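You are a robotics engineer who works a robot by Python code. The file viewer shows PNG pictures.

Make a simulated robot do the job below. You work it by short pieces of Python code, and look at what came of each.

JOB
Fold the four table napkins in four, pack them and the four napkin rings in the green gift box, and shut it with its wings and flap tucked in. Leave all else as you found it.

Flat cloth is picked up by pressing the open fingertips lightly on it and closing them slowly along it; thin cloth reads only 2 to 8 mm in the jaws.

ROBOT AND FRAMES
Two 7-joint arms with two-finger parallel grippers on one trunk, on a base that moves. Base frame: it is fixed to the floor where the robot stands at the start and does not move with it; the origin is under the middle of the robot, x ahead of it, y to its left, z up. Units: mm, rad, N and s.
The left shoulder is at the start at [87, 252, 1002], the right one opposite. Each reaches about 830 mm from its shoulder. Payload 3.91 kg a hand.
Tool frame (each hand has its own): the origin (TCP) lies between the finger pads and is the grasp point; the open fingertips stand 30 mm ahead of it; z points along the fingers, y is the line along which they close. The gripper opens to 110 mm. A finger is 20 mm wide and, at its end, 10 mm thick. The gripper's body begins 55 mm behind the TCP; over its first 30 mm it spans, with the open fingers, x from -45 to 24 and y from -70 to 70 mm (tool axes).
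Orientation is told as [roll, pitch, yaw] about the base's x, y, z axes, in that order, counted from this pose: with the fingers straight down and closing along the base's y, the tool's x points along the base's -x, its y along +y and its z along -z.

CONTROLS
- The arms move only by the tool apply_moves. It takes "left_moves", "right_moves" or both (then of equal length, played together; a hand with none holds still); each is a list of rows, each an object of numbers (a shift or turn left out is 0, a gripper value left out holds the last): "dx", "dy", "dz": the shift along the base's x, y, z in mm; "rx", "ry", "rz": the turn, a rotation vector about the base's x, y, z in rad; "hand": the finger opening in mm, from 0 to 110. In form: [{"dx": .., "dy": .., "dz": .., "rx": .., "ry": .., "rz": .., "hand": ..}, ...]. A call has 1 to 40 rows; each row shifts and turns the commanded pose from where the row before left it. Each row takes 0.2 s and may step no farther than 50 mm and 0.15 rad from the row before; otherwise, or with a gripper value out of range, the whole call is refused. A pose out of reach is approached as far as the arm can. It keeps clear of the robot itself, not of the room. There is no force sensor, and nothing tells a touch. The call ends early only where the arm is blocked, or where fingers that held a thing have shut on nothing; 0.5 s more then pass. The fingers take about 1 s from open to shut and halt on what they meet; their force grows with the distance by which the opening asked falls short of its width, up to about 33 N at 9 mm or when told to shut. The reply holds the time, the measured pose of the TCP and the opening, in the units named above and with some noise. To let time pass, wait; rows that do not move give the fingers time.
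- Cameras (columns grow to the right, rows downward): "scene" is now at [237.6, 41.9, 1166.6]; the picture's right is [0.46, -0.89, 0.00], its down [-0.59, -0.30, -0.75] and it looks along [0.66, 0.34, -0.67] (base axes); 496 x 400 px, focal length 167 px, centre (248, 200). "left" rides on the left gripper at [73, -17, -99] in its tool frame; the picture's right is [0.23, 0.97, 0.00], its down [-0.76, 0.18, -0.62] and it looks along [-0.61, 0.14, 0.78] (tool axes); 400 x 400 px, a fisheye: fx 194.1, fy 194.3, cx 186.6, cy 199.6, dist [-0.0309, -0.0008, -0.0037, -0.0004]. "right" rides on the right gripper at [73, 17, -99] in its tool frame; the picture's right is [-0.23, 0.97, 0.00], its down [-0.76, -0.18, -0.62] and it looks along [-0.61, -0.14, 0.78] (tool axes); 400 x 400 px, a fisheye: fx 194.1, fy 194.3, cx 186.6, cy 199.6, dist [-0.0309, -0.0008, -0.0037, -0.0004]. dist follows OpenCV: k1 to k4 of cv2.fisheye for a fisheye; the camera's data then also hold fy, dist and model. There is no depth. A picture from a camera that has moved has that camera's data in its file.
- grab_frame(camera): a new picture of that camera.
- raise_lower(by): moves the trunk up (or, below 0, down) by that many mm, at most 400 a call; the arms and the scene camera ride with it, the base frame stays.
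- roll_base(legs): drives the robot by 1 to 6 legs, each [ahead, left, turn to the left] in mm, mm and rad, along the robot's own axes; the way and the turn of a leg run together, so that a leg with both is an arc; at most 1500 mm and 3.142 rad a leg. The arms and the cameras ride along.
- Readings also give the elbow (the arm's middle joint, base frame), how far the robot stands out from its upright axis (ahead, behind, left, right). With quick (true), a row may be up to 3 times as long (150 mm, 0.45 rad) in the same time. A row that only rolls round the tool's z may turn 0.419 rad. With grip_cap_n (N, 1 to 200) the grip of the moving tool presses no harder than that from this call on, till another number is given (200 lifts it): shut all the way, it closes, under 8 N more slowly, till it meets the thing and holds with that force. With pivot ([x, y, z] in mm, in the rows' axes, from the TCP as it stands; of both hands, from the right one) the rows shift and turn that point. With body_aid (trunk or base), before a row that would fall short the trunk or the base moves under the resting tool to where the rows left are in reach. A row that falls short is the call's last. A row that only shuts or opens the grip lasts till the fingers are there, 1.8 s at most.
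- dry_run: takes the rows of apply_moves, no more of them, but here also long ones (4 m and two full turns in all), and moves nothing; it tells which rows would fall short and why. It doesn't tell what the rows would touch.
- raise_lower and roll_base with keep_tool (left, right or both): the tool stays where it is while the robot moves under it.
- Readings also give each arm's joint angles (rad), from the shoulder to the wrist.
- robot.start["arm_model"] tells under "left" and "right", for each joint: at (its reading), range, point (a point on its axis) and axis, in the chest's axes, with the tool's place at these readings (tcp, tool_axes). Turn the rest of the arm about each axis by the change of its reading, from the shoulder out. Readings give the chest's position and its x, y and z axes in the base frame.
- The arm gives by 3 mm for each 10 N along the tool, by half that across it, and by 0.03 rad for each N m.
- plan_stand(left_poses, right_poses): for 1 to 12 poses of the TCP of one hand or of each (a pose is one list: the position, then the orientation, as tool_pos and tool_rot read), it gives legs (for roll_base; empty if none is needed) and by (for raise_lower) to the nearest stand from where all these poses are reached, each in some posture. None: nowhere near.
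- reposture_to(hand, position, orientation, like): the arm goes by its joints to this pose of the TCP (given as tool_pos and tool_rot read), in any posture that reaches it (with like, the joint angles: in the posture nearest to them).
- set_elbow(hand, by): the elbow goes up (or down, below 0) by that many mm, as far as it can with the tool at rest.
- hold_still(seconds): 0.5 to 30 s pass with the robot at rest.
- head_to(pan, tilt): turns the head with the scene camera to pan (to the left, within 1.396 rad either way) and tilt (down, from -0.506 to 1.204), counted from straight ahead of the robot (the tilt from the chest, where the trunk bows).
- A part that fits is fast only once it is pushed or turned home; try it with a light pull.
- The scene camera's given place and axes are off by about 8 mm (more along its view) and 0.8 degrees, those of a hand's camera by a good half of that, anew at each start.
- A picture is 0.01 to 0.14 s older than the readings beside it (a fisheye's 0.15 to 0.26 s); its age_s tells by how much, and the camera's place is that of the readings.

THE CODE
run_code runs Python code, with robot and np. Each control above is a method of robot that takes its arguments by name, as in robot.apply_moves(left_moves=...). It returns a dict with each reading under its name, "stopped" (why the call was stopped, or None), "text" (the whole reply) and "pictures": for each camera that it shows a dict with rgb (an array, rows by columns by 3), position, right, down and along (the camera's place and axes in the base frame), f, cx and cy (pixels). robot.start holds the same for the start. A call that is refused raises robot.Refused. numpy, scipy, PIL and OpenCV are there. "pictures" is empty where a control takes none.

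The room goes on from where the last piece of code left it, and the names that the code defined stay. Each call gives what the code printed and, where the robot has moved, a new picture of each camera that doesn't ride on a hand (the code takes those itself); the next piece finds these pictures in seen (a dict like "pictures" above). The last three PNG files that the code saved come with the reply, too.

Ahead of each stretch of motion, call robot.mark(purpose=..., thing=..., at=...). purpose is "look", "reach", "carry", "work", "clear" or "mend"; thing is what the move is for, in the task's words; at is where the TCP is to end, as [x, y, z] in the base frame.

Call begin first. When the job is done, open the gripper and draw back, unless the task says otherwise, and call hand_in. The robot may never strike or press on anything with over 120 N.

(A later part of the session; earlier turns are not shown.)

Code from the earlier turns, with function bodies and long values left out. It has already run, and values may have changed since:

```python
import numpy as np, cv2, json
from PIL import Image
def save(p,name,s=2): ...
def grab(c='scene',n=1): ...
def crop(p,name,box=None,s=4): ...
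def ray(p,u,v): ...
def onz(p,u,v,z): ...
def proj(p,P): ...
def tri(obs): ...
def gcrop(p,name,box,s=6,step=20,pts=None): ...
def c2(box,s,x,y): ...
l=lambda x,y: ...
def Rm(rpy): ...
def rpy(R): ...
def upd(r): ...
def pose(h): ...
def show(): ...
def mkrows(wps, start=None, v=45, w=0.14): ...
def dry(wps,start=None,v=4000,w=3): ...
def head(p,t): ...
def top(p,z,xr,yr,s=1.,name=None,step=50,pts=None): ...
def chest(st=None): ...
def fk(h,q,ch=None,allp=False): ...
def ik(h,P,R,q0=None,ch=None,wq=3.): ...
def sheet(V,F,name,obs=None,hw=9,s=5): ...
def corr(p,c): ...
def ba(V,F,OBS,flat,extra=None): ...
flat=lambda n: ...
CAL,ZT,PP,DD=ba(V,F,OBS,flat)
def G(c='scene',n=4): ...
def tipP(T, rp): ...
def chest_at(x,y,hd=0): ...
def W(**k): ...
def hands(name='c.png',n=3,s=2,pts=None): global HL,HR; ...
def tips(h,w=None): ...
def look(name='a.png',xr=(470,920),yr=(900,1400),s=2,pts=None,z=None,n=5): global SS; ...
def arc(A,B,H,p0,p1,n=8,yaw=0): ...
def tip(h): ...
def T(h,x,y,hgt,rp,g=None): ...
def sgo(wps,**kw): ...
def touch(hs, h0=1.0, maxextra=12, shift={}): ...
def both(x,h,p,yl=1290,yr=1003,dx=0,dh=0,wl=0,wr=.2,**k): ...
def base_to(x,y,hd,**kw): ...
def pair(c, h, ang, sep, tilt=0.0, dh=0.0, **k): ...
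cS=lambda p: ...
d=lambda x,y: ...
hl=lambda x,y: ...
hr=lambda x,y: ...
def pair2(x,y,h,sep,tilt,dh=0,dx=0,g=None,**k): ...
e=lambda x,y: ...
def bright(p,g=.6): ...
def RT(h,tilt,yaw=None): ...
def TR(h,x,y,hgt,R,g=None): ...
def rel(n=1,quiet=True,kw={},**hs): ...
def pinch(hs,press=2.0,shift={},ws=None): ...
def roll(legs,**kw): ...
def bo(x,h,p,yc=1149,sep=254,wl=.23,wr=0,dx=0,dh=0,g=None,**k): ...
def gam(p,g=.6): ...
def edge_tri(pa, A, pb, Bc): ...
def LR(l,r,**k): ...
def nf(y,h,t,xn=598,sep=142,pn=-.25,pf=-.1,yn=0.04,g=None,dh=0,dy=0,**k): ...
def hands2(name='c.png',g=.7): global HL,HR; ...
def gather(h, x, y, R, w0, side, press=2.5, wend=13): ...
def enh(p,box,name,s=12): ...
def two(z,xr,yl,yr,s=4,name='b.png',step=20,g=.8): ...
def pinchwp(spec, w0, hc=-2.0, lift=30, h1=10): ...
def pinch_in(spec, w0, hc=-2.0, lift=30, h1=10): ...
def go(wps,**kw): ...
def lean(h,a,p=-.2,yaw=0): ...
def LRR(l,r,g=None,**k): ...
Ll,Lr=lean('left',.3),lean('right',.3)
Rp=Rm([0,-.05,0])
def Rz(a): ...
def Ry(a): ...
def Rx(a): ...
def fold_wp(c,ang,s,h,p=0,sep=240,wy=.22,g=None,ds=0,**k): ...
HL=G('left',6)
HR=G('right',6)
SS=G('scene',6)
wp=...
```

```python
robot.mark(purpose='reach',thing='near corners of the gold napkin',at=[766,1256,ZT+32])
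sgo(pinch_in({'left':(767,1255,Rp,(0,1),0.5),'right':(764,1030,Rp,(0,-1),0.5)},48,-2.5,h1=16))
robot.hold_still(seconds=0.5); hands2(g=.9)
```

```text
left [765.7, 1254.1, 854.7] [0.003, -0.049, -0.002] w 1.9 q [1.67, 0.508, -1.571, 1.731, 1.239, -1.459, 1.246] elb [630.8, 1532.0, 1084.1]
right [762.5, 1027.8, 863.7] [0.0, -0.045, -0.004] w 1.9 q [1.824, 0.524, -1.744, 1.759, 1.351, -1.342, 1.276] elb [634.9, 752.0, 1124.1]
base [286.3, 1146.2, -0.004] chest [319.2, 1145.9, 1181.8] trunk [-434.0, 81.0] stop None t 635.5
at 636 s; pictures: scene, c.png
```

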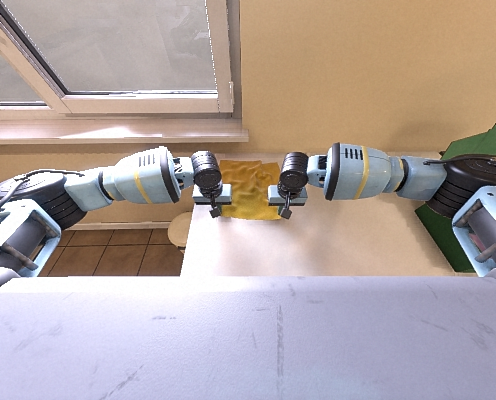

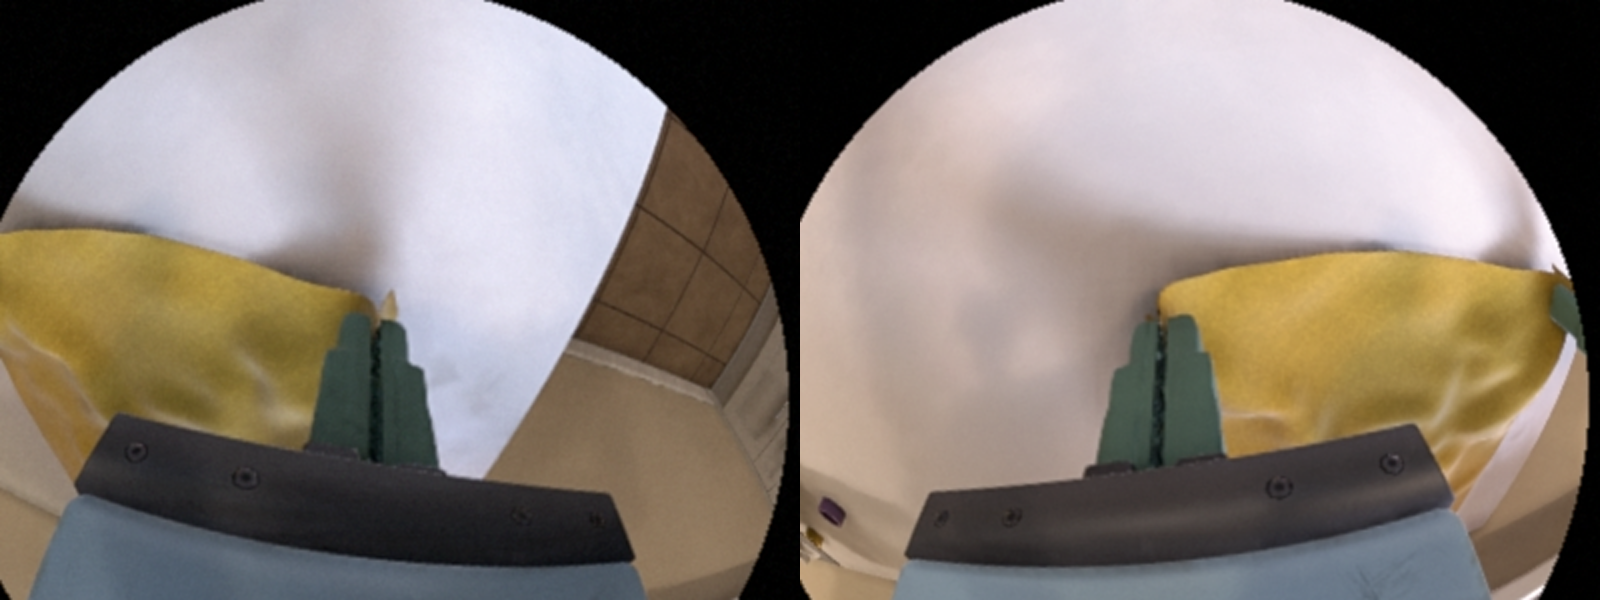

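```python
robot.mark(purpose='work',thing='gold napkin, first fold',at=[582,1255,ZT+375])
k=dict(wl=-.2,wr=.2,yc=1140)
sgo([bo(770,130,0,sep=231,v=40,**k),bo(725,275,0,sep=234,**k),bo(650,345,0.05,sep=235,**k),bo(580,345,0.15,sep=235,v=25,**k)])
robot.hold_still(seconds=0.5); p=G('scene',2); gcrop(gam(p,.8),'s0.png',(130,120,370,290),4)
```

```text
left [584.7, 1256.5, 1167.8] [-0.03, 0.143, -0.199] w 1.9 q [2.356, 0.59, -1.349, 2.149, 2.232, -1.73, 1.471] elb [608.0, 1558.0, 1289.0]
right [585.3, 1021.1, 1177.6] [0.028, 0.146, 0.197] w 1.9 q [2.386, 0.627, -1.356, 2.143, 2.26, -1.749, 1.431] elb [596.0, 721.0, 1293.9]
base [286.3, 1146.2, -0.004] chest [319.5, 1146.3, 1181.0] trunk [-434.0, 81.0] stop None t 639.1
at 641 s; pictures: scene, s0.png
```

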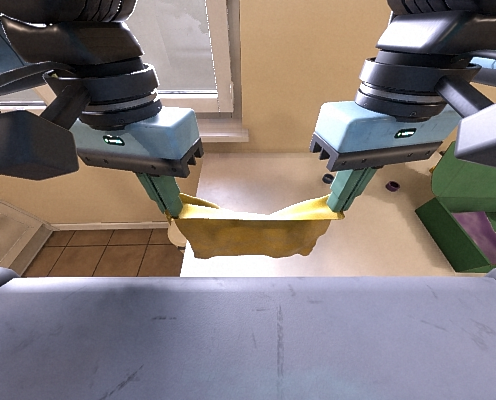

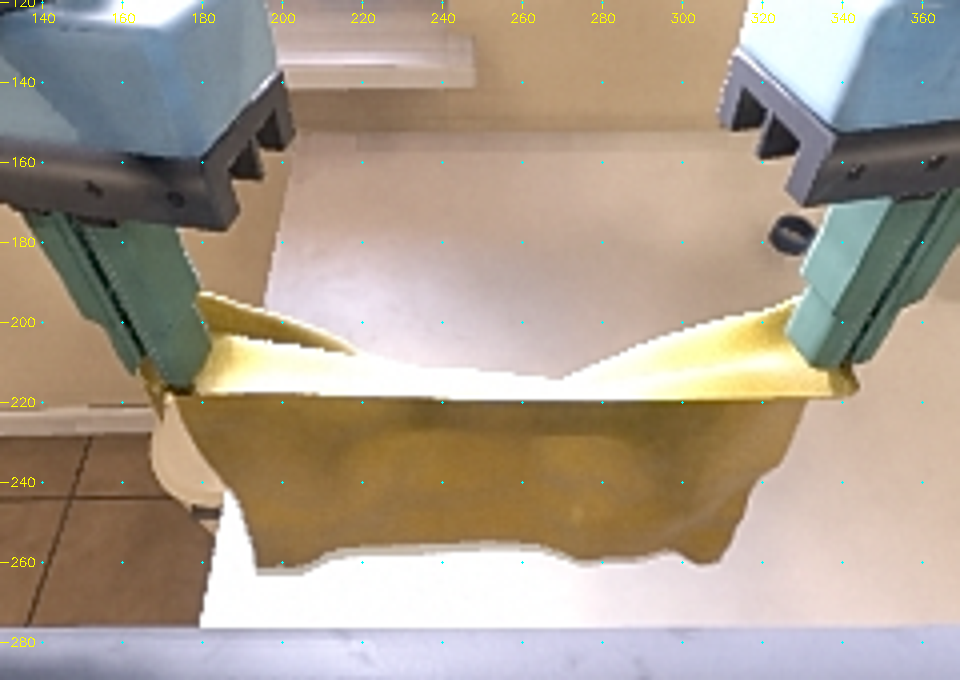

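```python
k=dict(wl=-.18,wr=.18,yc=1140,sep=235)
sgo([bo(625,300,0.1,**k),bo(730,228,0,**k),bo(838,165,-.1,v=35,**k)])
robot.hold_still(seconds=0.5); look('a.png',(580,1020),(900,1380)); hands2(g=.9); two(ZT+2,(640,800),(1130,1330),(950,1150),3.5,g=.9)
```

```text
left [835.9, 1255.7, 987.7] [0.021, -0.094, -0.183] w 1.9 q [2.028, 0.45, -1.635, 1.55, 1.532, -1.491, 0.925] elb [652.1, 1515.2, 1187.9]
right [835.8, 1021.6, 997.0] [-0.021, -0.098, 0.181] w 1.9 q [2.046, 0.482, -1.635, 1.566, 1.546, -1.496, 0.904] elb [645.0, 765.0, 1192.9]
base [286.4, 1146.2, -0.004] chest [319.9, 1146.2, 1180.6] trunk [-434.0, 81.0] stop None t 644.8
at 645 s; pictures: scene, a.png, c.png, b.png
```

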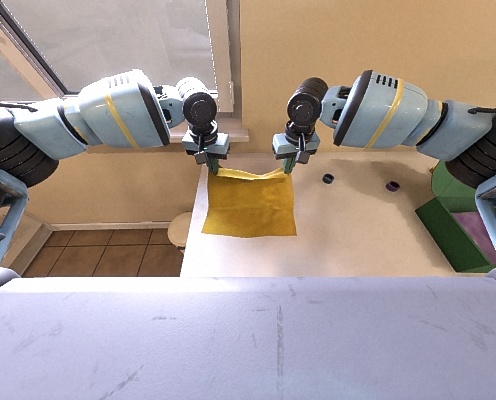

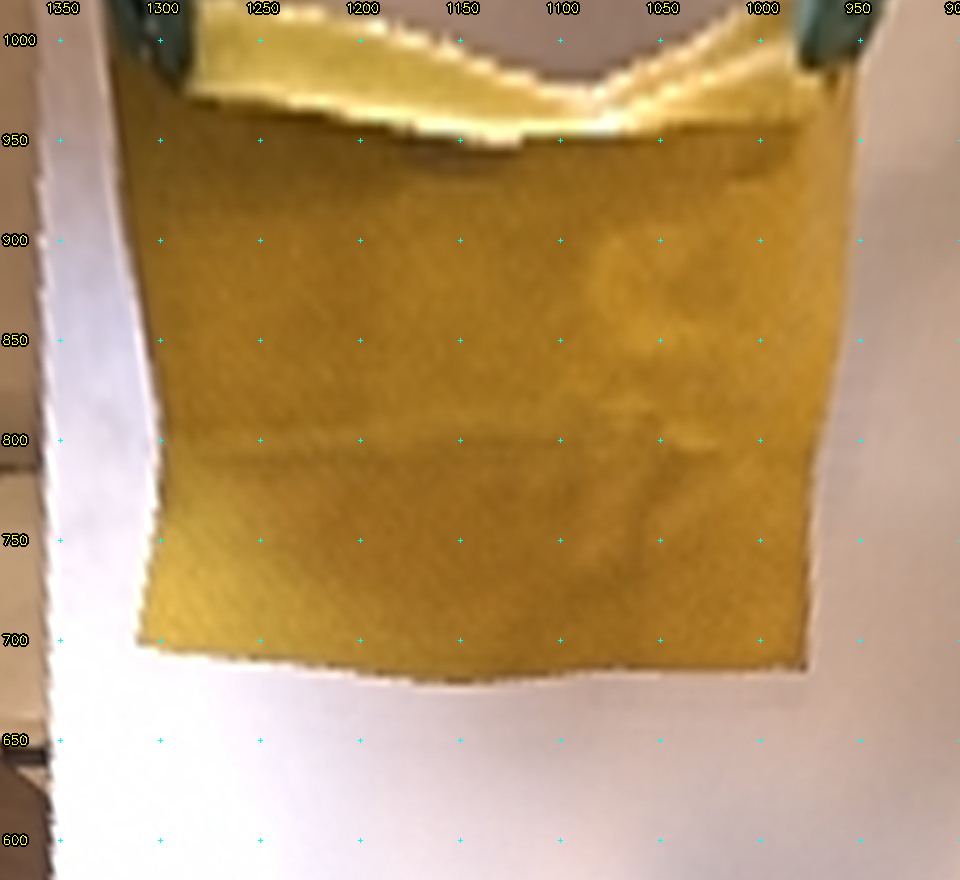

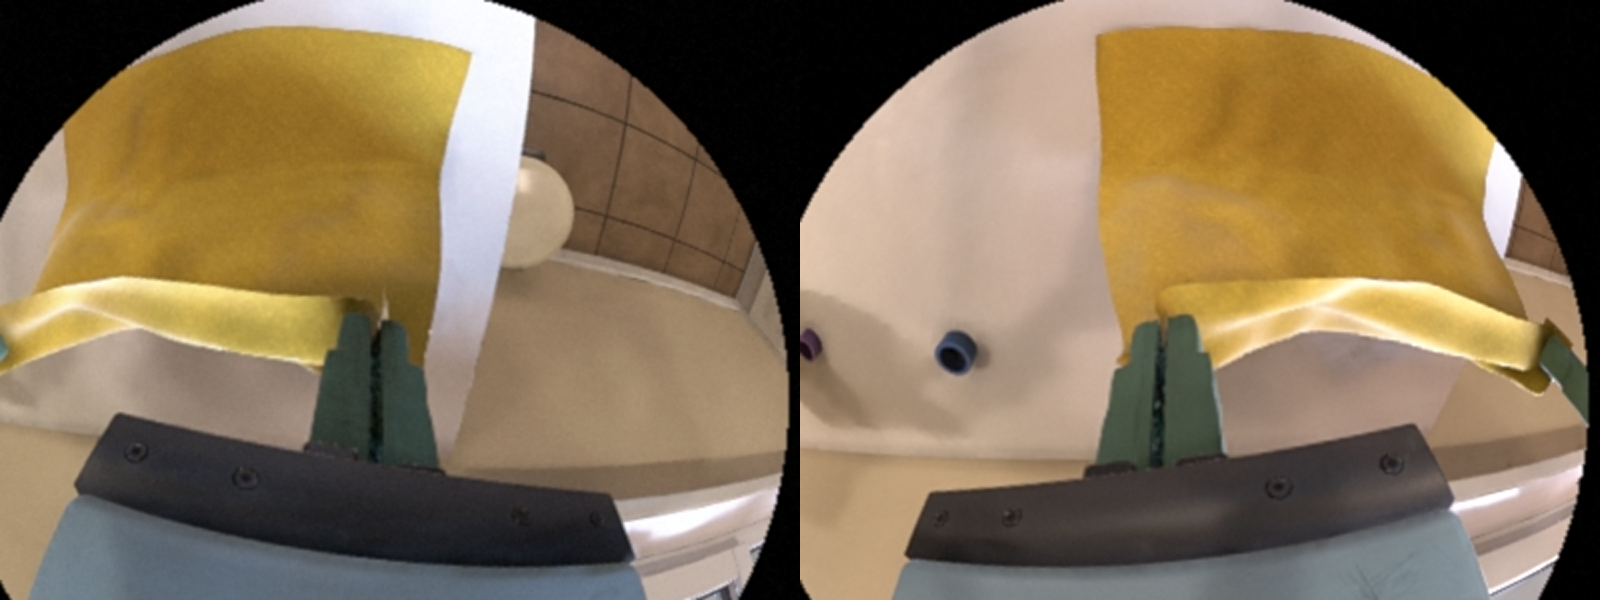

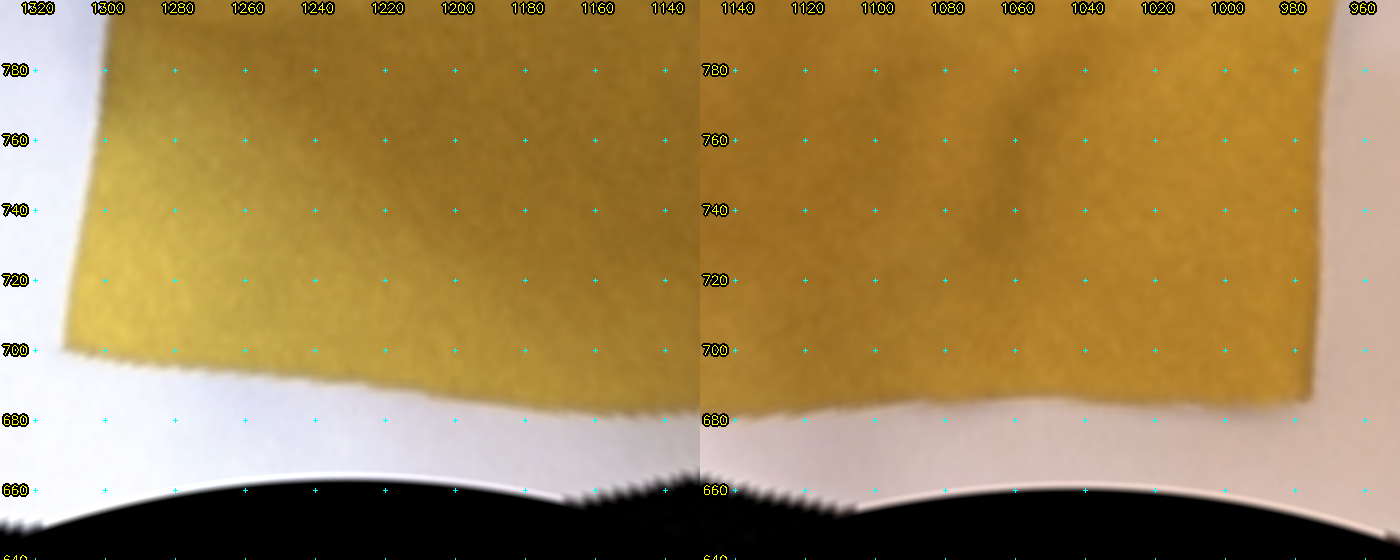

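```python
c,an=(682,1144),-0.03; k=dict(sep=239,wy=.14)
sgo([fold_wp(c,an,156,140,-.1,v=25,**k),fold_wp(c,an,127,112,0,v=30,**k),fold_wp(c,an,86,70,0,v=30,**k),fold_wp(c,an,50,36,.05,v=25,**k),fold_wp(c,an,34,17,.05,v=20,**k)])
robot.hold_still(seconds=0.5); look('a.png',(580,1020),(900,1380)); HL=G('left',3); HR=G('right',3); two(ZT+3,(640,800),(1130,1330),(950,1150),3.5,g=.9)
```

```text
left [721.8, 1259.9, 840.7] [-0.005, 0.045, -0.169] w 1.9 q [1.785, 0.536, -1.775, 1.826, 1.379, -1.339, 1.161] elb [633.9, 1540.9, 1111.8]
right [714.5, 1022.5, 849.9] [0.002, 0.047, 0.11] w 1.9 q [1.806, 0.564, -1.777, 1.869, 1.391, -1.347, 1.223] elb [629.1, 739.9, 1117.8]
base [286.3, 1146.2, -0.004] chest [319.4, 1146.1, 1181.3] trunk [-434.0, 81.0] stop None t 647.9
at 648 s; pictures: scene, a.png, b.png
```

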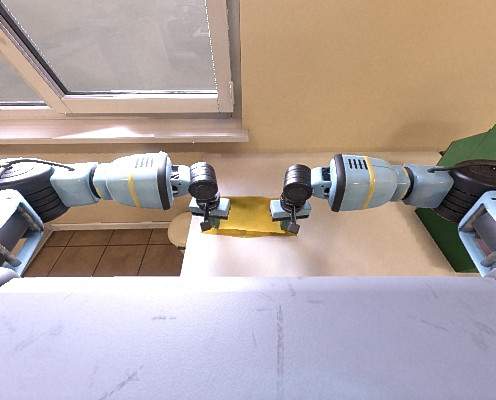

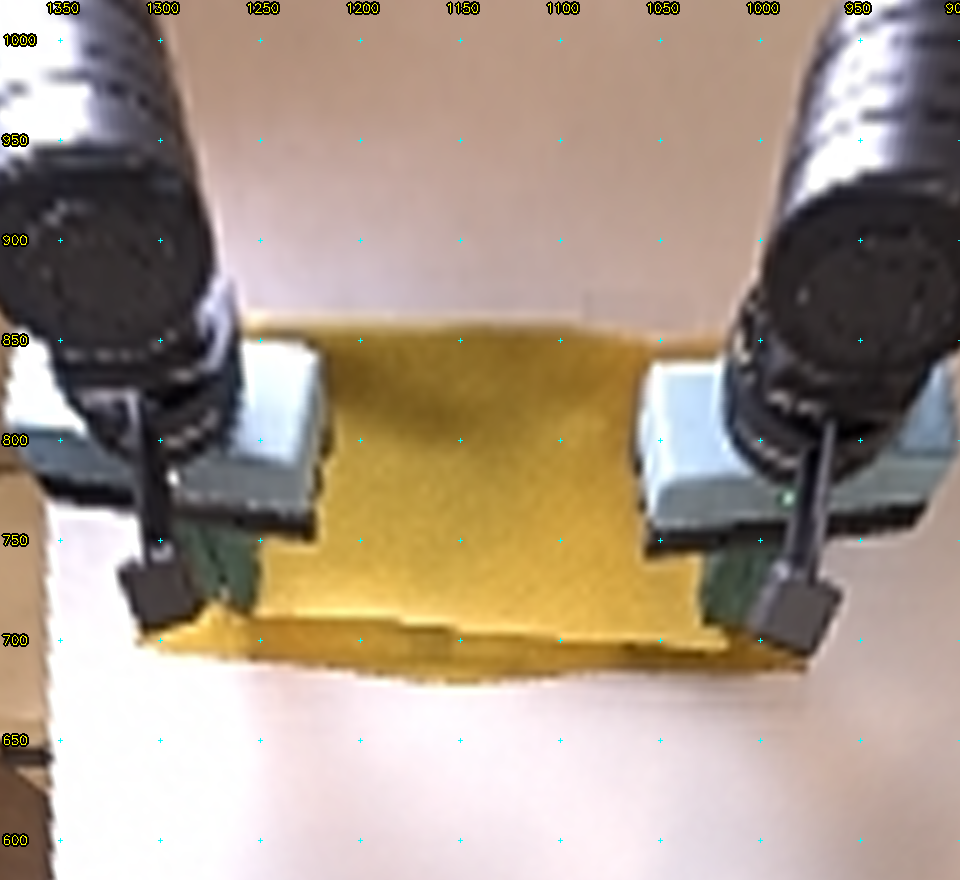

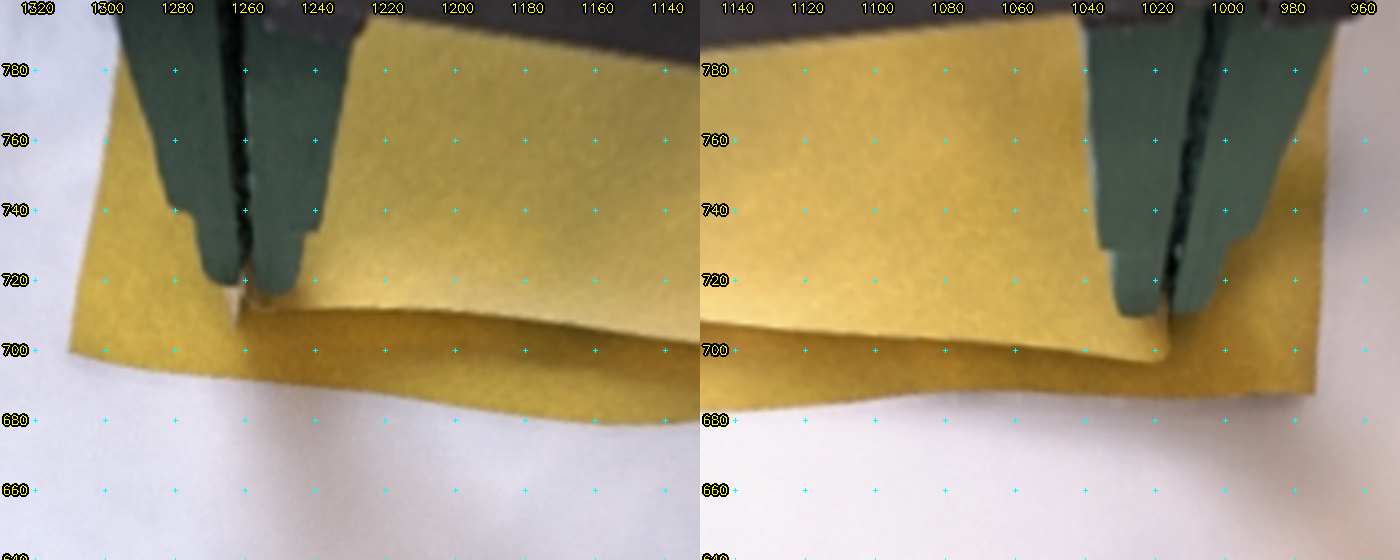

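```python
robot.mark(purpose='clear',thing='gold napkin',at=[710,1285,ZT+100])
k=dict(wy=.14)
sgo([fold_wp(c,an,29,15,.05,sep=239,**k),fold_wp(c,an,25,15,.05,sep=287,g=50,n=4,ramp=True,**k),fold_wp(c,an,25,17,.05,sep=289,g=54,**k),fold_wp(c,an,24,65,0,sep=290,g=60,v=25,**k)],quiet=True)
robot.mark(purpose='reach',thing='midline of the gold napkin',at=[685,1143,ZT+45])
sgo([LR((690,1220,80,[0,-.2,-.05],68),(815,1070,90,[0,-.1,0],68)),LR((692,1143,18,[0,-.3,-.02],68),(836,1139,38,[0,-.1,-.03],68))])
robot.hold_still(seconds=0.5); HL=G('left',5); HR=G('right',3)
top(gam(HL,.9),ZT+2,(650,750),(1065,1225),6,'b.png',step=10); top(gam(HR,.9),ZT+6,(700,900),(945,1335),2.8,'a.png',step=20); hands2(g=.9); print(tip('left'),tip('right'),HL['position'])
```

```text
left [683.3, 1140.8, 839.9] [0.005, -0.302, -0.019] w 67.6 q [1.758, 0.211, -1.845, 1.925, 0.96, -1.424, 1.817] elb [661.0, 1438.0, 1097.1]
right [833.8, 1137.1, 870.5] [0.0, -0.101, -0.03] w 68.4 q [1.831, 0.143, -1.721, 1.283, 1.388, -1.333, 1.206] elb [666.1, 875.2, 1123.1]
base [286.3, 1146.2, -0.004] chest [319.0, 1145.9, 1182.0] trunk [-434.0, 81.0] stop None t 652.3
[ 692.22403638 1140.78044936  811.25805188] [ 836.82349004 1137.00926808  840.65288497] [ 583.44560631 1124.42905919  916.04376089]
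at 653 s; pictures: scene, b.png, a.png, c.png
```

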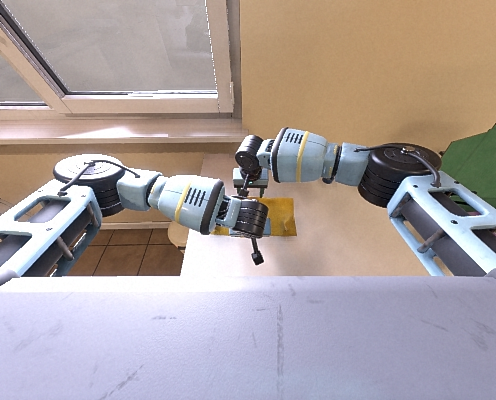

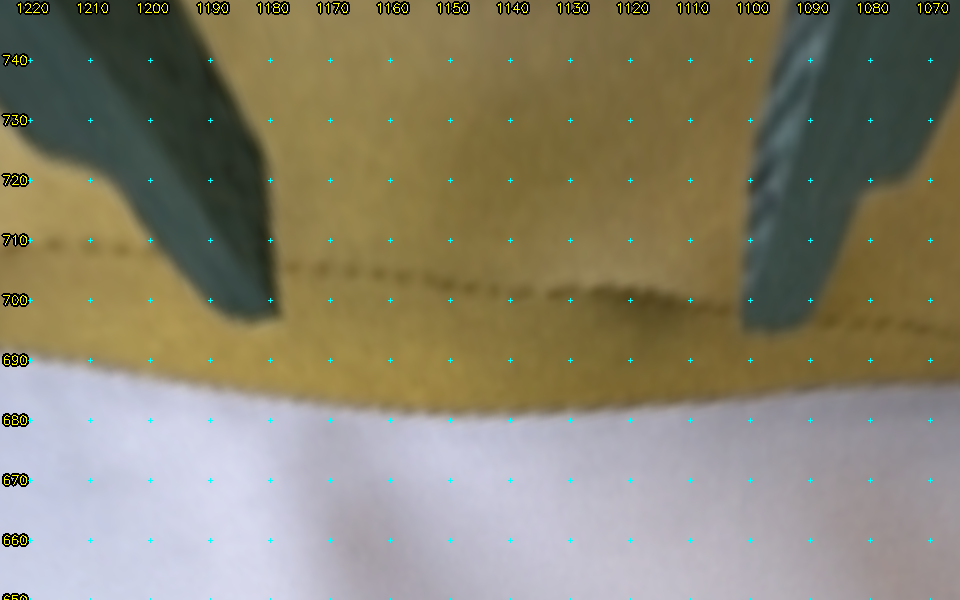

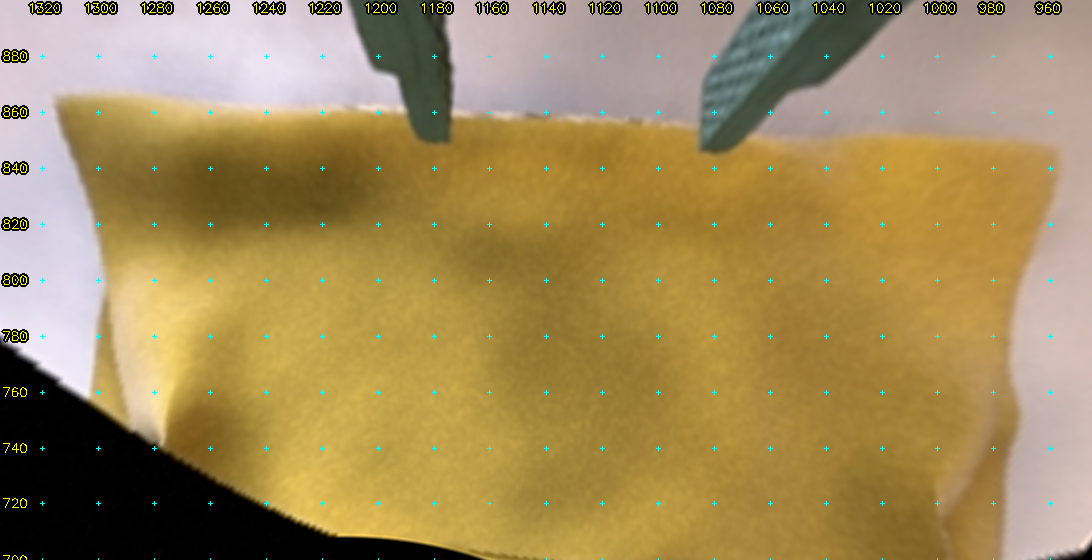

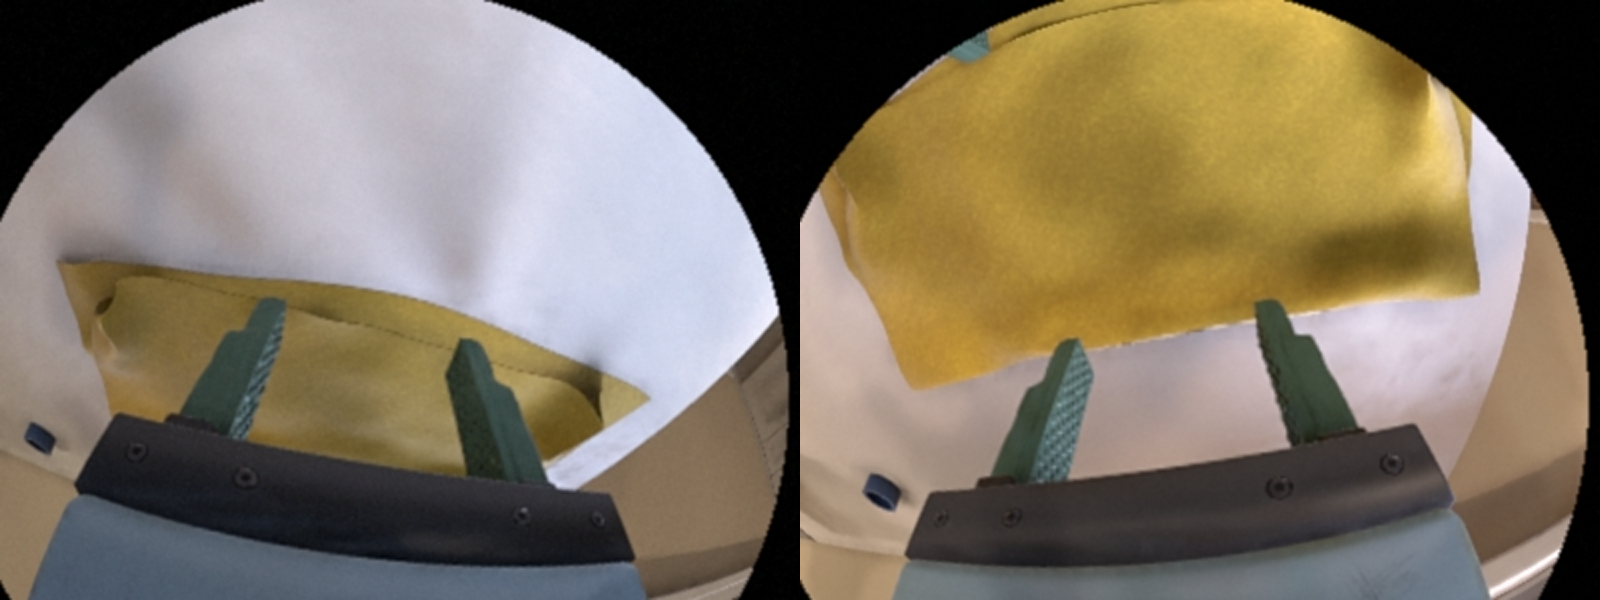

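```python
sgo(pinchwp({'left':(699,1143,Rm([0,-.3,-.02]),2.5),'right':(842,1137,Rm([0,-.1,-.03]),1.5)},68,-2.5,lift=25))
robot.hold_still(seconds=0.5); hands2(g=.9)
```

```text
left [691.7, 1141.0, 850.0] [0.0, -0.3, -0.021] w 3.0 q [1.768, 0.223, -1.813, 1.92, 0.983, -1.433, 1.782] elb [662.2, 1441.9, 1098.8]
right [839.2, 1135.3, 858.8] [-0.002, -0.1, -0.03] w 4.6 q [1.817, 0.133, -1.73, 1.244, 1.384, -1.316, 1.182] elb [666.0, 877.9, 1116.8]
base [286.3, 1146.2, -0.004] chest [319.5, 1146.0, 1181.3] trunk [-434.0, 81.0] stop None t 663.6
at 664 s; pictures: scene, c.png
```

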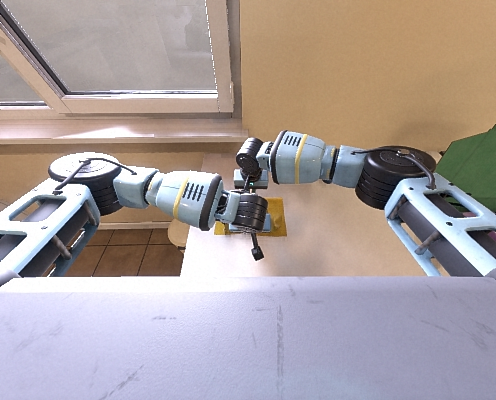

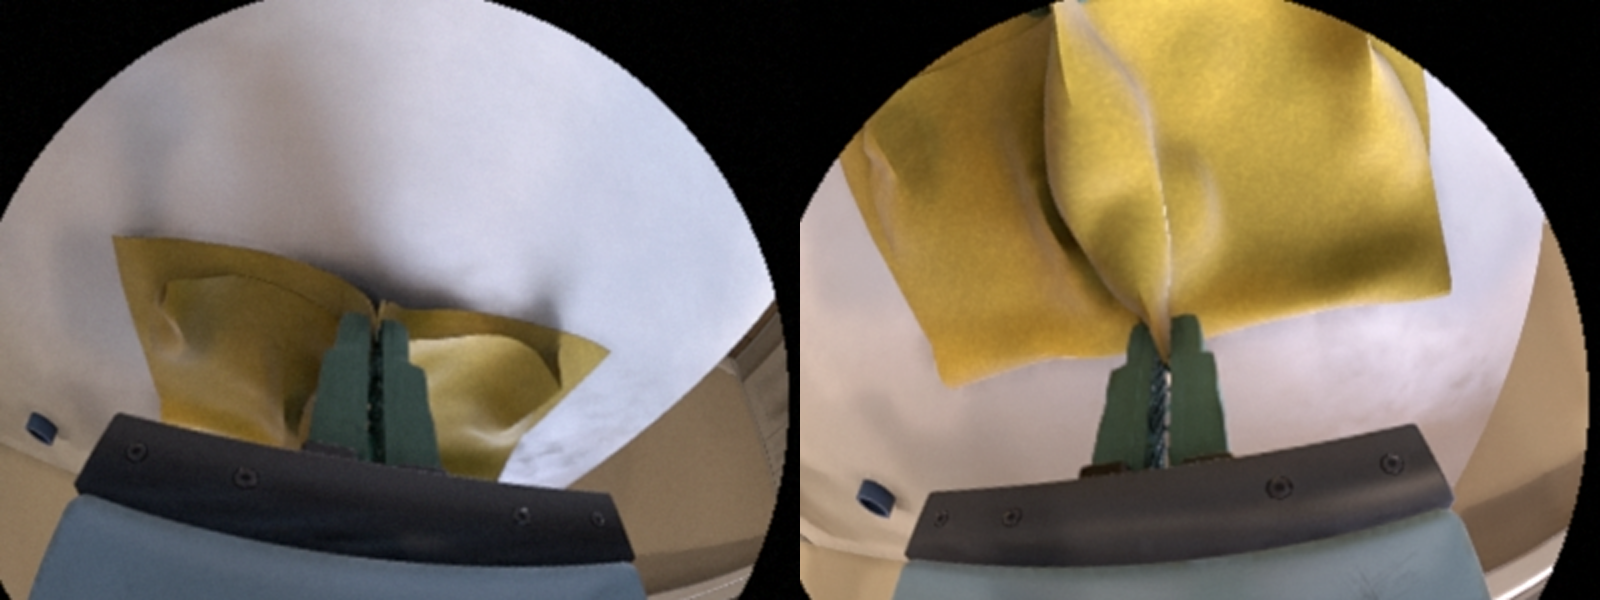

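```python
robot.mark(purpose='work',thing='gold napkin, second fold',at=[678,1215,ZT+190])
sgo([LR((698,1143,100,[0,-.3,-.02],0),(843,1138,100,[0,-.1,-.02],0),v=30),LR((695,1160,160,[0,-.3,0],0),(840,1158,160,[0,-.1,0],0),v=30),LR((686,1215,162,[0,-.3,0],0),(831,1215,162,[0,-.1,0],0),v=25)],quiet=True)
robot.hold_still(seconds=0.5); HL=G('left',1); HR=G('right',1)
Image.fromarray(np.hstack([cv2.resize(q['rgb'][:300],None,fx=2,fy=2,interpolation=cv2.INTER_CUBIC) for q in(HL,HR)])).save('c.png'); show()
```

```text
left [678.6, 1213.1, 984.2] [-0.002, -0.302, 0.004] w 3.0 q [1.979, 0.469, -1.607, 2.222, 1.26, -1.595, 1.761] elb [649.0, 1521.2, 1175.0]
right [828.4, 1213.3, 994.9] [0.0, -0.1, -0.003] w 4.6 q [2.018, -0.049, -1.609, 1.145, 1.536, -1.515, 1.197] elb [668.2, 939.1, 1188.0]
base [286.3, 1146.2, -0.004] chest [319.3, 1146.0, 1181.8] trunk [-434.0, 81.0] stop None t 667.0
at 668 s; pictures: scene, c.png
```

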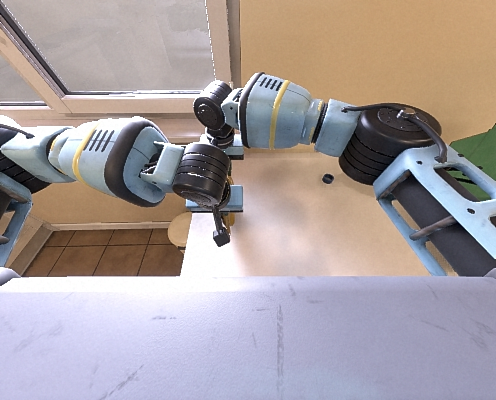

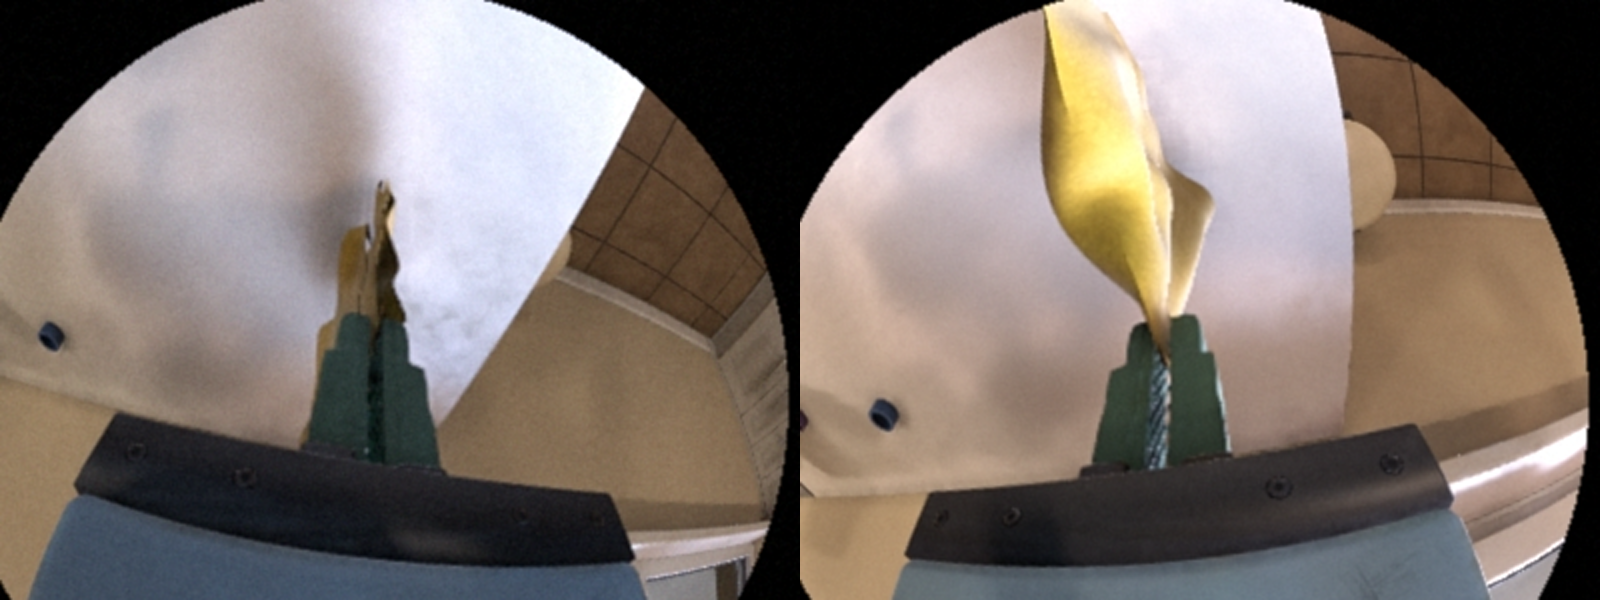

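```python
robot.mark(purpose='carry',thing='gold napkin into the gift box',at=[594,320,ZT+110])
roll([[-82,-400,0],[0,-355,0]])
print(tip('left'),tip('right'))
robot.hold_still(seconds=0.5); hands2(); SS=G('scene',3); top(SS,ZT+90,(480,950),(120,700),1.4,'a.png');
```

```text
left [595.0, 450.0, 984.1] [-0.004, -0.3, 0.014] w 3.0 q [1.979, 0.469, -1.607, 2.222, 1.26, -1.595, 1.761] elb [563.1, 757.1, 1175.0]
right [744.7, 451.9, 994.2] [0.0, -0.101, 0.007] w 4.6 q [2.016, -0.051, -1.611, 1.147, 1.536, -1.513, 1.199] elb [586.9, 175.9, 1188.0]
base [200.8, 376.4, 0.01] chest [236.6, 379.5, 1181.7] trunk [-434.0, 80.0] stop None t 675.2
[603.86634641 450.00412552 955.44013461] [747.72477701 451.92117378 964.35288497]
at 676 s; pictures: scene, c.png, a.png
```

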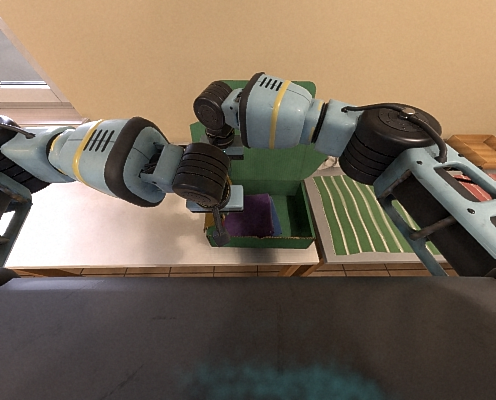

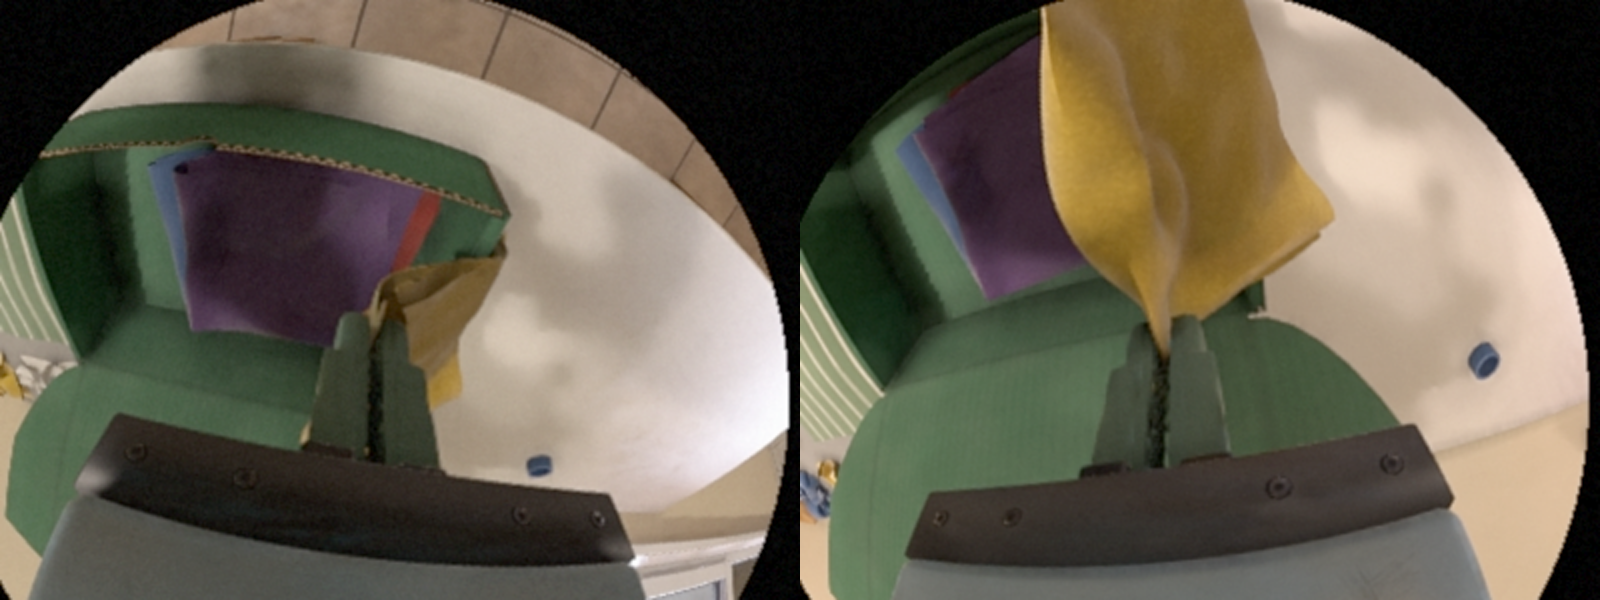

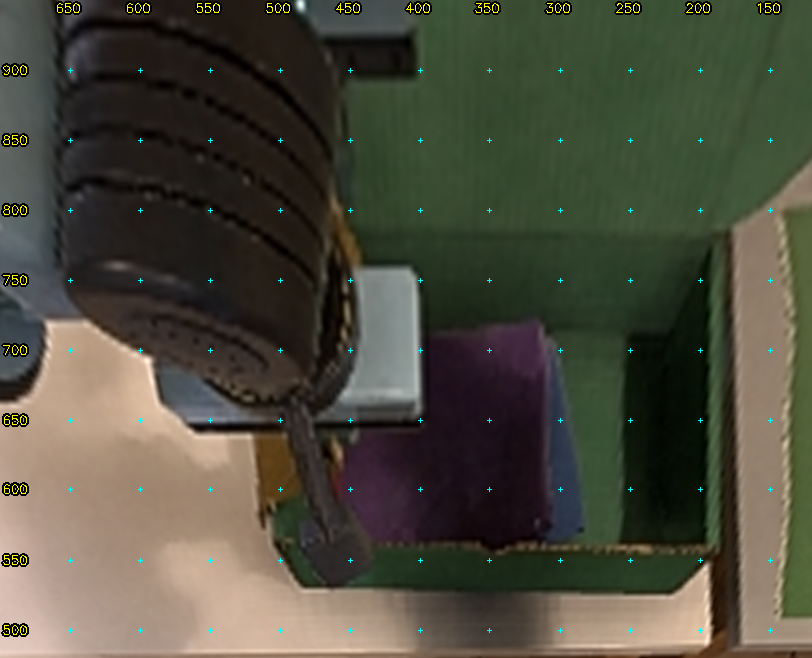

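```python
k=dict(xn=604,sep=144,pn=-.31,yn=0)
sgo([nf(418,138,.25,v=25,**k),nf(376,110,.36,v=25,dh=6,**k),nf(334,76,.42,v=20,dh=14,**k)])
robot.hold_still(seconds=0.5); hands2(g=.7)
```

```text
left [594.9, 321.7, 896.6] [0.443, -0.283, -0.133] w 3.0 q [1.927, -0.194, -1.869, 1.599, 1.302, -1.758, 1.744] elb [573.9, 540.2, 1150.2]
right [745.0, 320.9, 921.2] [0.421, -0.093, -0.042] w 4.6 q [1.766, 0.524, -1.518, 1.595, 1.506, -1.108, 1.07] elb [554.2, -12.0, 1113.1]
base [200.8, 376.2, 0.01] chest [236.5, 378.7, 1181.4] trunk [-434.0, 80.0] stop None t 677.8
at 678 s; pictures: scene, c.png
```

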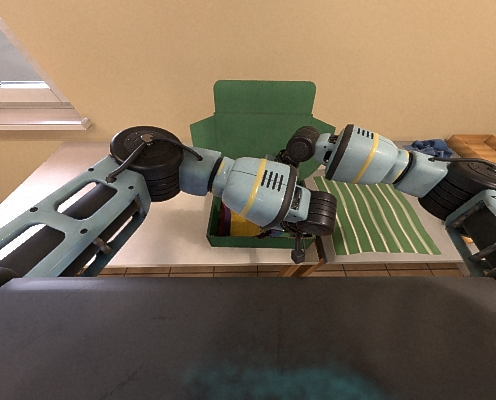

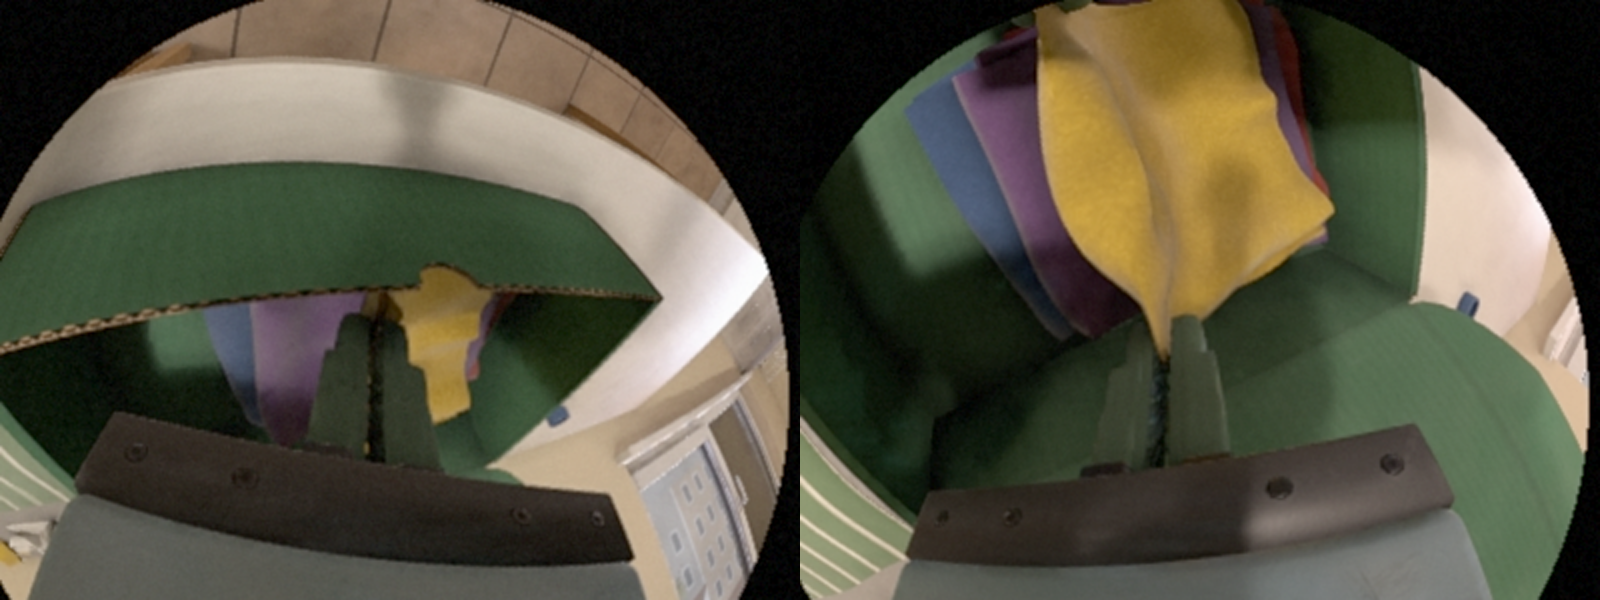

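```python
robot.mark(purpose='clear',thing='gold napkin',at=[590,450,ZT+260])
k['dh']=14
sgo([nf(327,68,.42,**k),nf(326,68,.42,g=36,n=3,**k),nf(300,84,.42,g=44,v=20,**k),nf(288,135,.25,g=50,v=30,**k),LR((580,465,230,[0,-.15,0],64),(690,285,230,[0,-.1,0],64))])
robot.hold_still(seconds=0.5)
hands2(); top(gam(HR,.7),ZT+45,(540,800),(170,520),3,'b.png',step=20);
```

```text
left [574.6, 464.9, 1053.9] [-0.004, -0.152, -0.004] w 63.8 q [2.063, 0.518, -1.426, 2.206, 1.593, -1.689, 1.676] elb [555.0, 772.1, 1205.0]
right [686.5, 284.9, 1063.3] [-0.002, -0.103, -0.004] w 64.2 q [2.126, 0.494, -1.524, 1.792, 1.628, -1.632, 1.311] elb [560.9, -2.9, 1221.2]
base [200.8, 376.2, 0.008] chest [236.7, 379.0, 1180.9] trunk [-434.0, 80.0] stop None t 681.6
at 682 s; pictures: scene, c.png, b.png
```

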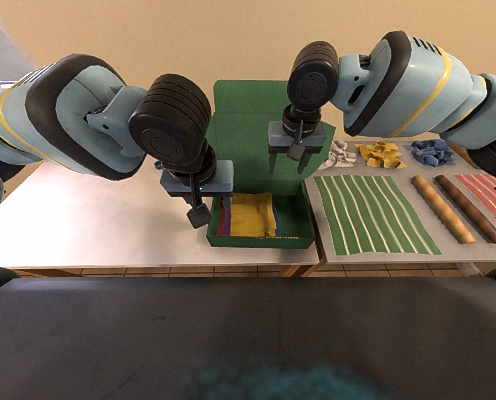

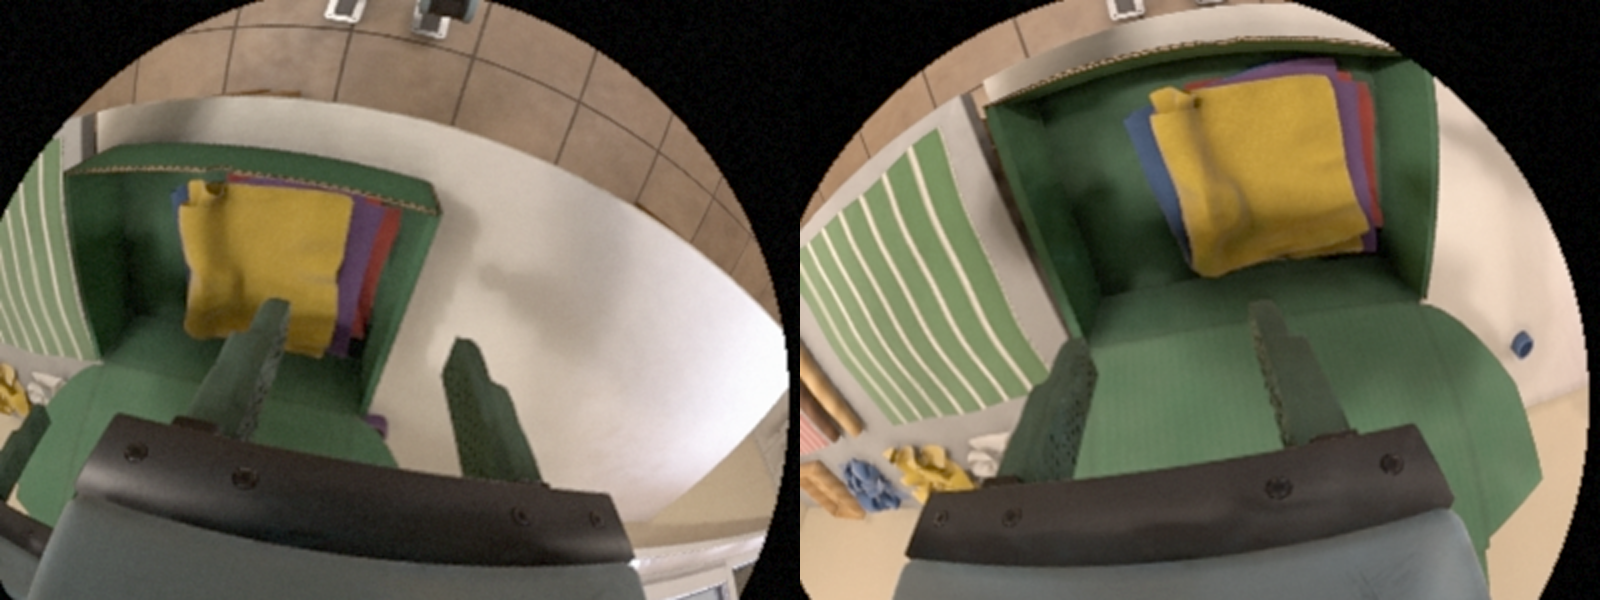

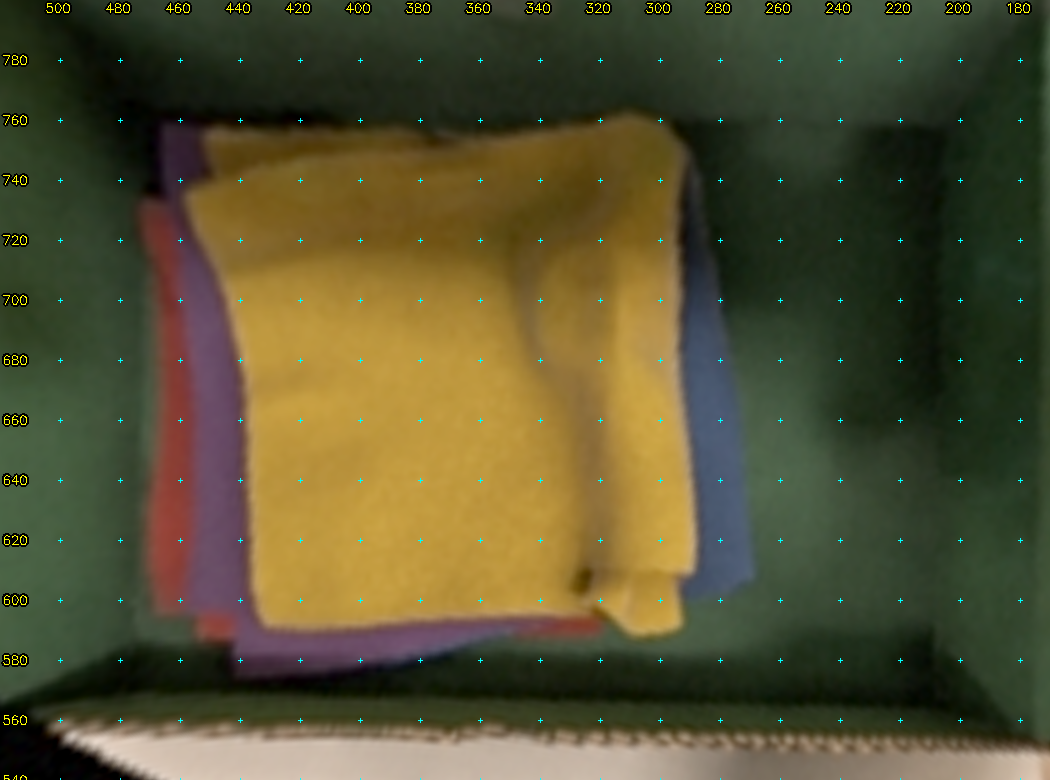

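```python
gcrop(gam(HL),'a.png',(75,75,215,195),8,step=10); gcrop(gam(HR),'b.png',(155,20,305,150),7,step=10)
SS=G('scene',6); gcrop(gam(SS),'s0.png',(200,180,325,255),9,step=10)
print(tri([(HL,98,167),(HR,205,137.5)])); print(tri([(HL,168.5,160.5),(HR,283.5,113.5)])); print(tri([(HL,89.5,104),(HR,175.5,57.5)]))
```

```text
(array([755.68991324, 304.50573537, 846.59578925]), [array([0.3, 0.5]), array([-0.6, -0.5])])
(array([729.12747942, 454.92563069, 830.28053003]), [array([1.4, 4.4]), array([-3.3, -4.1])])
(array([610.6130183 , 291.74534599, 847.49719943]), [array([-0.6, -0.8]), array([1. , 0.6])])
at 682 s; pictures: a.png, b.png, s0.png
```

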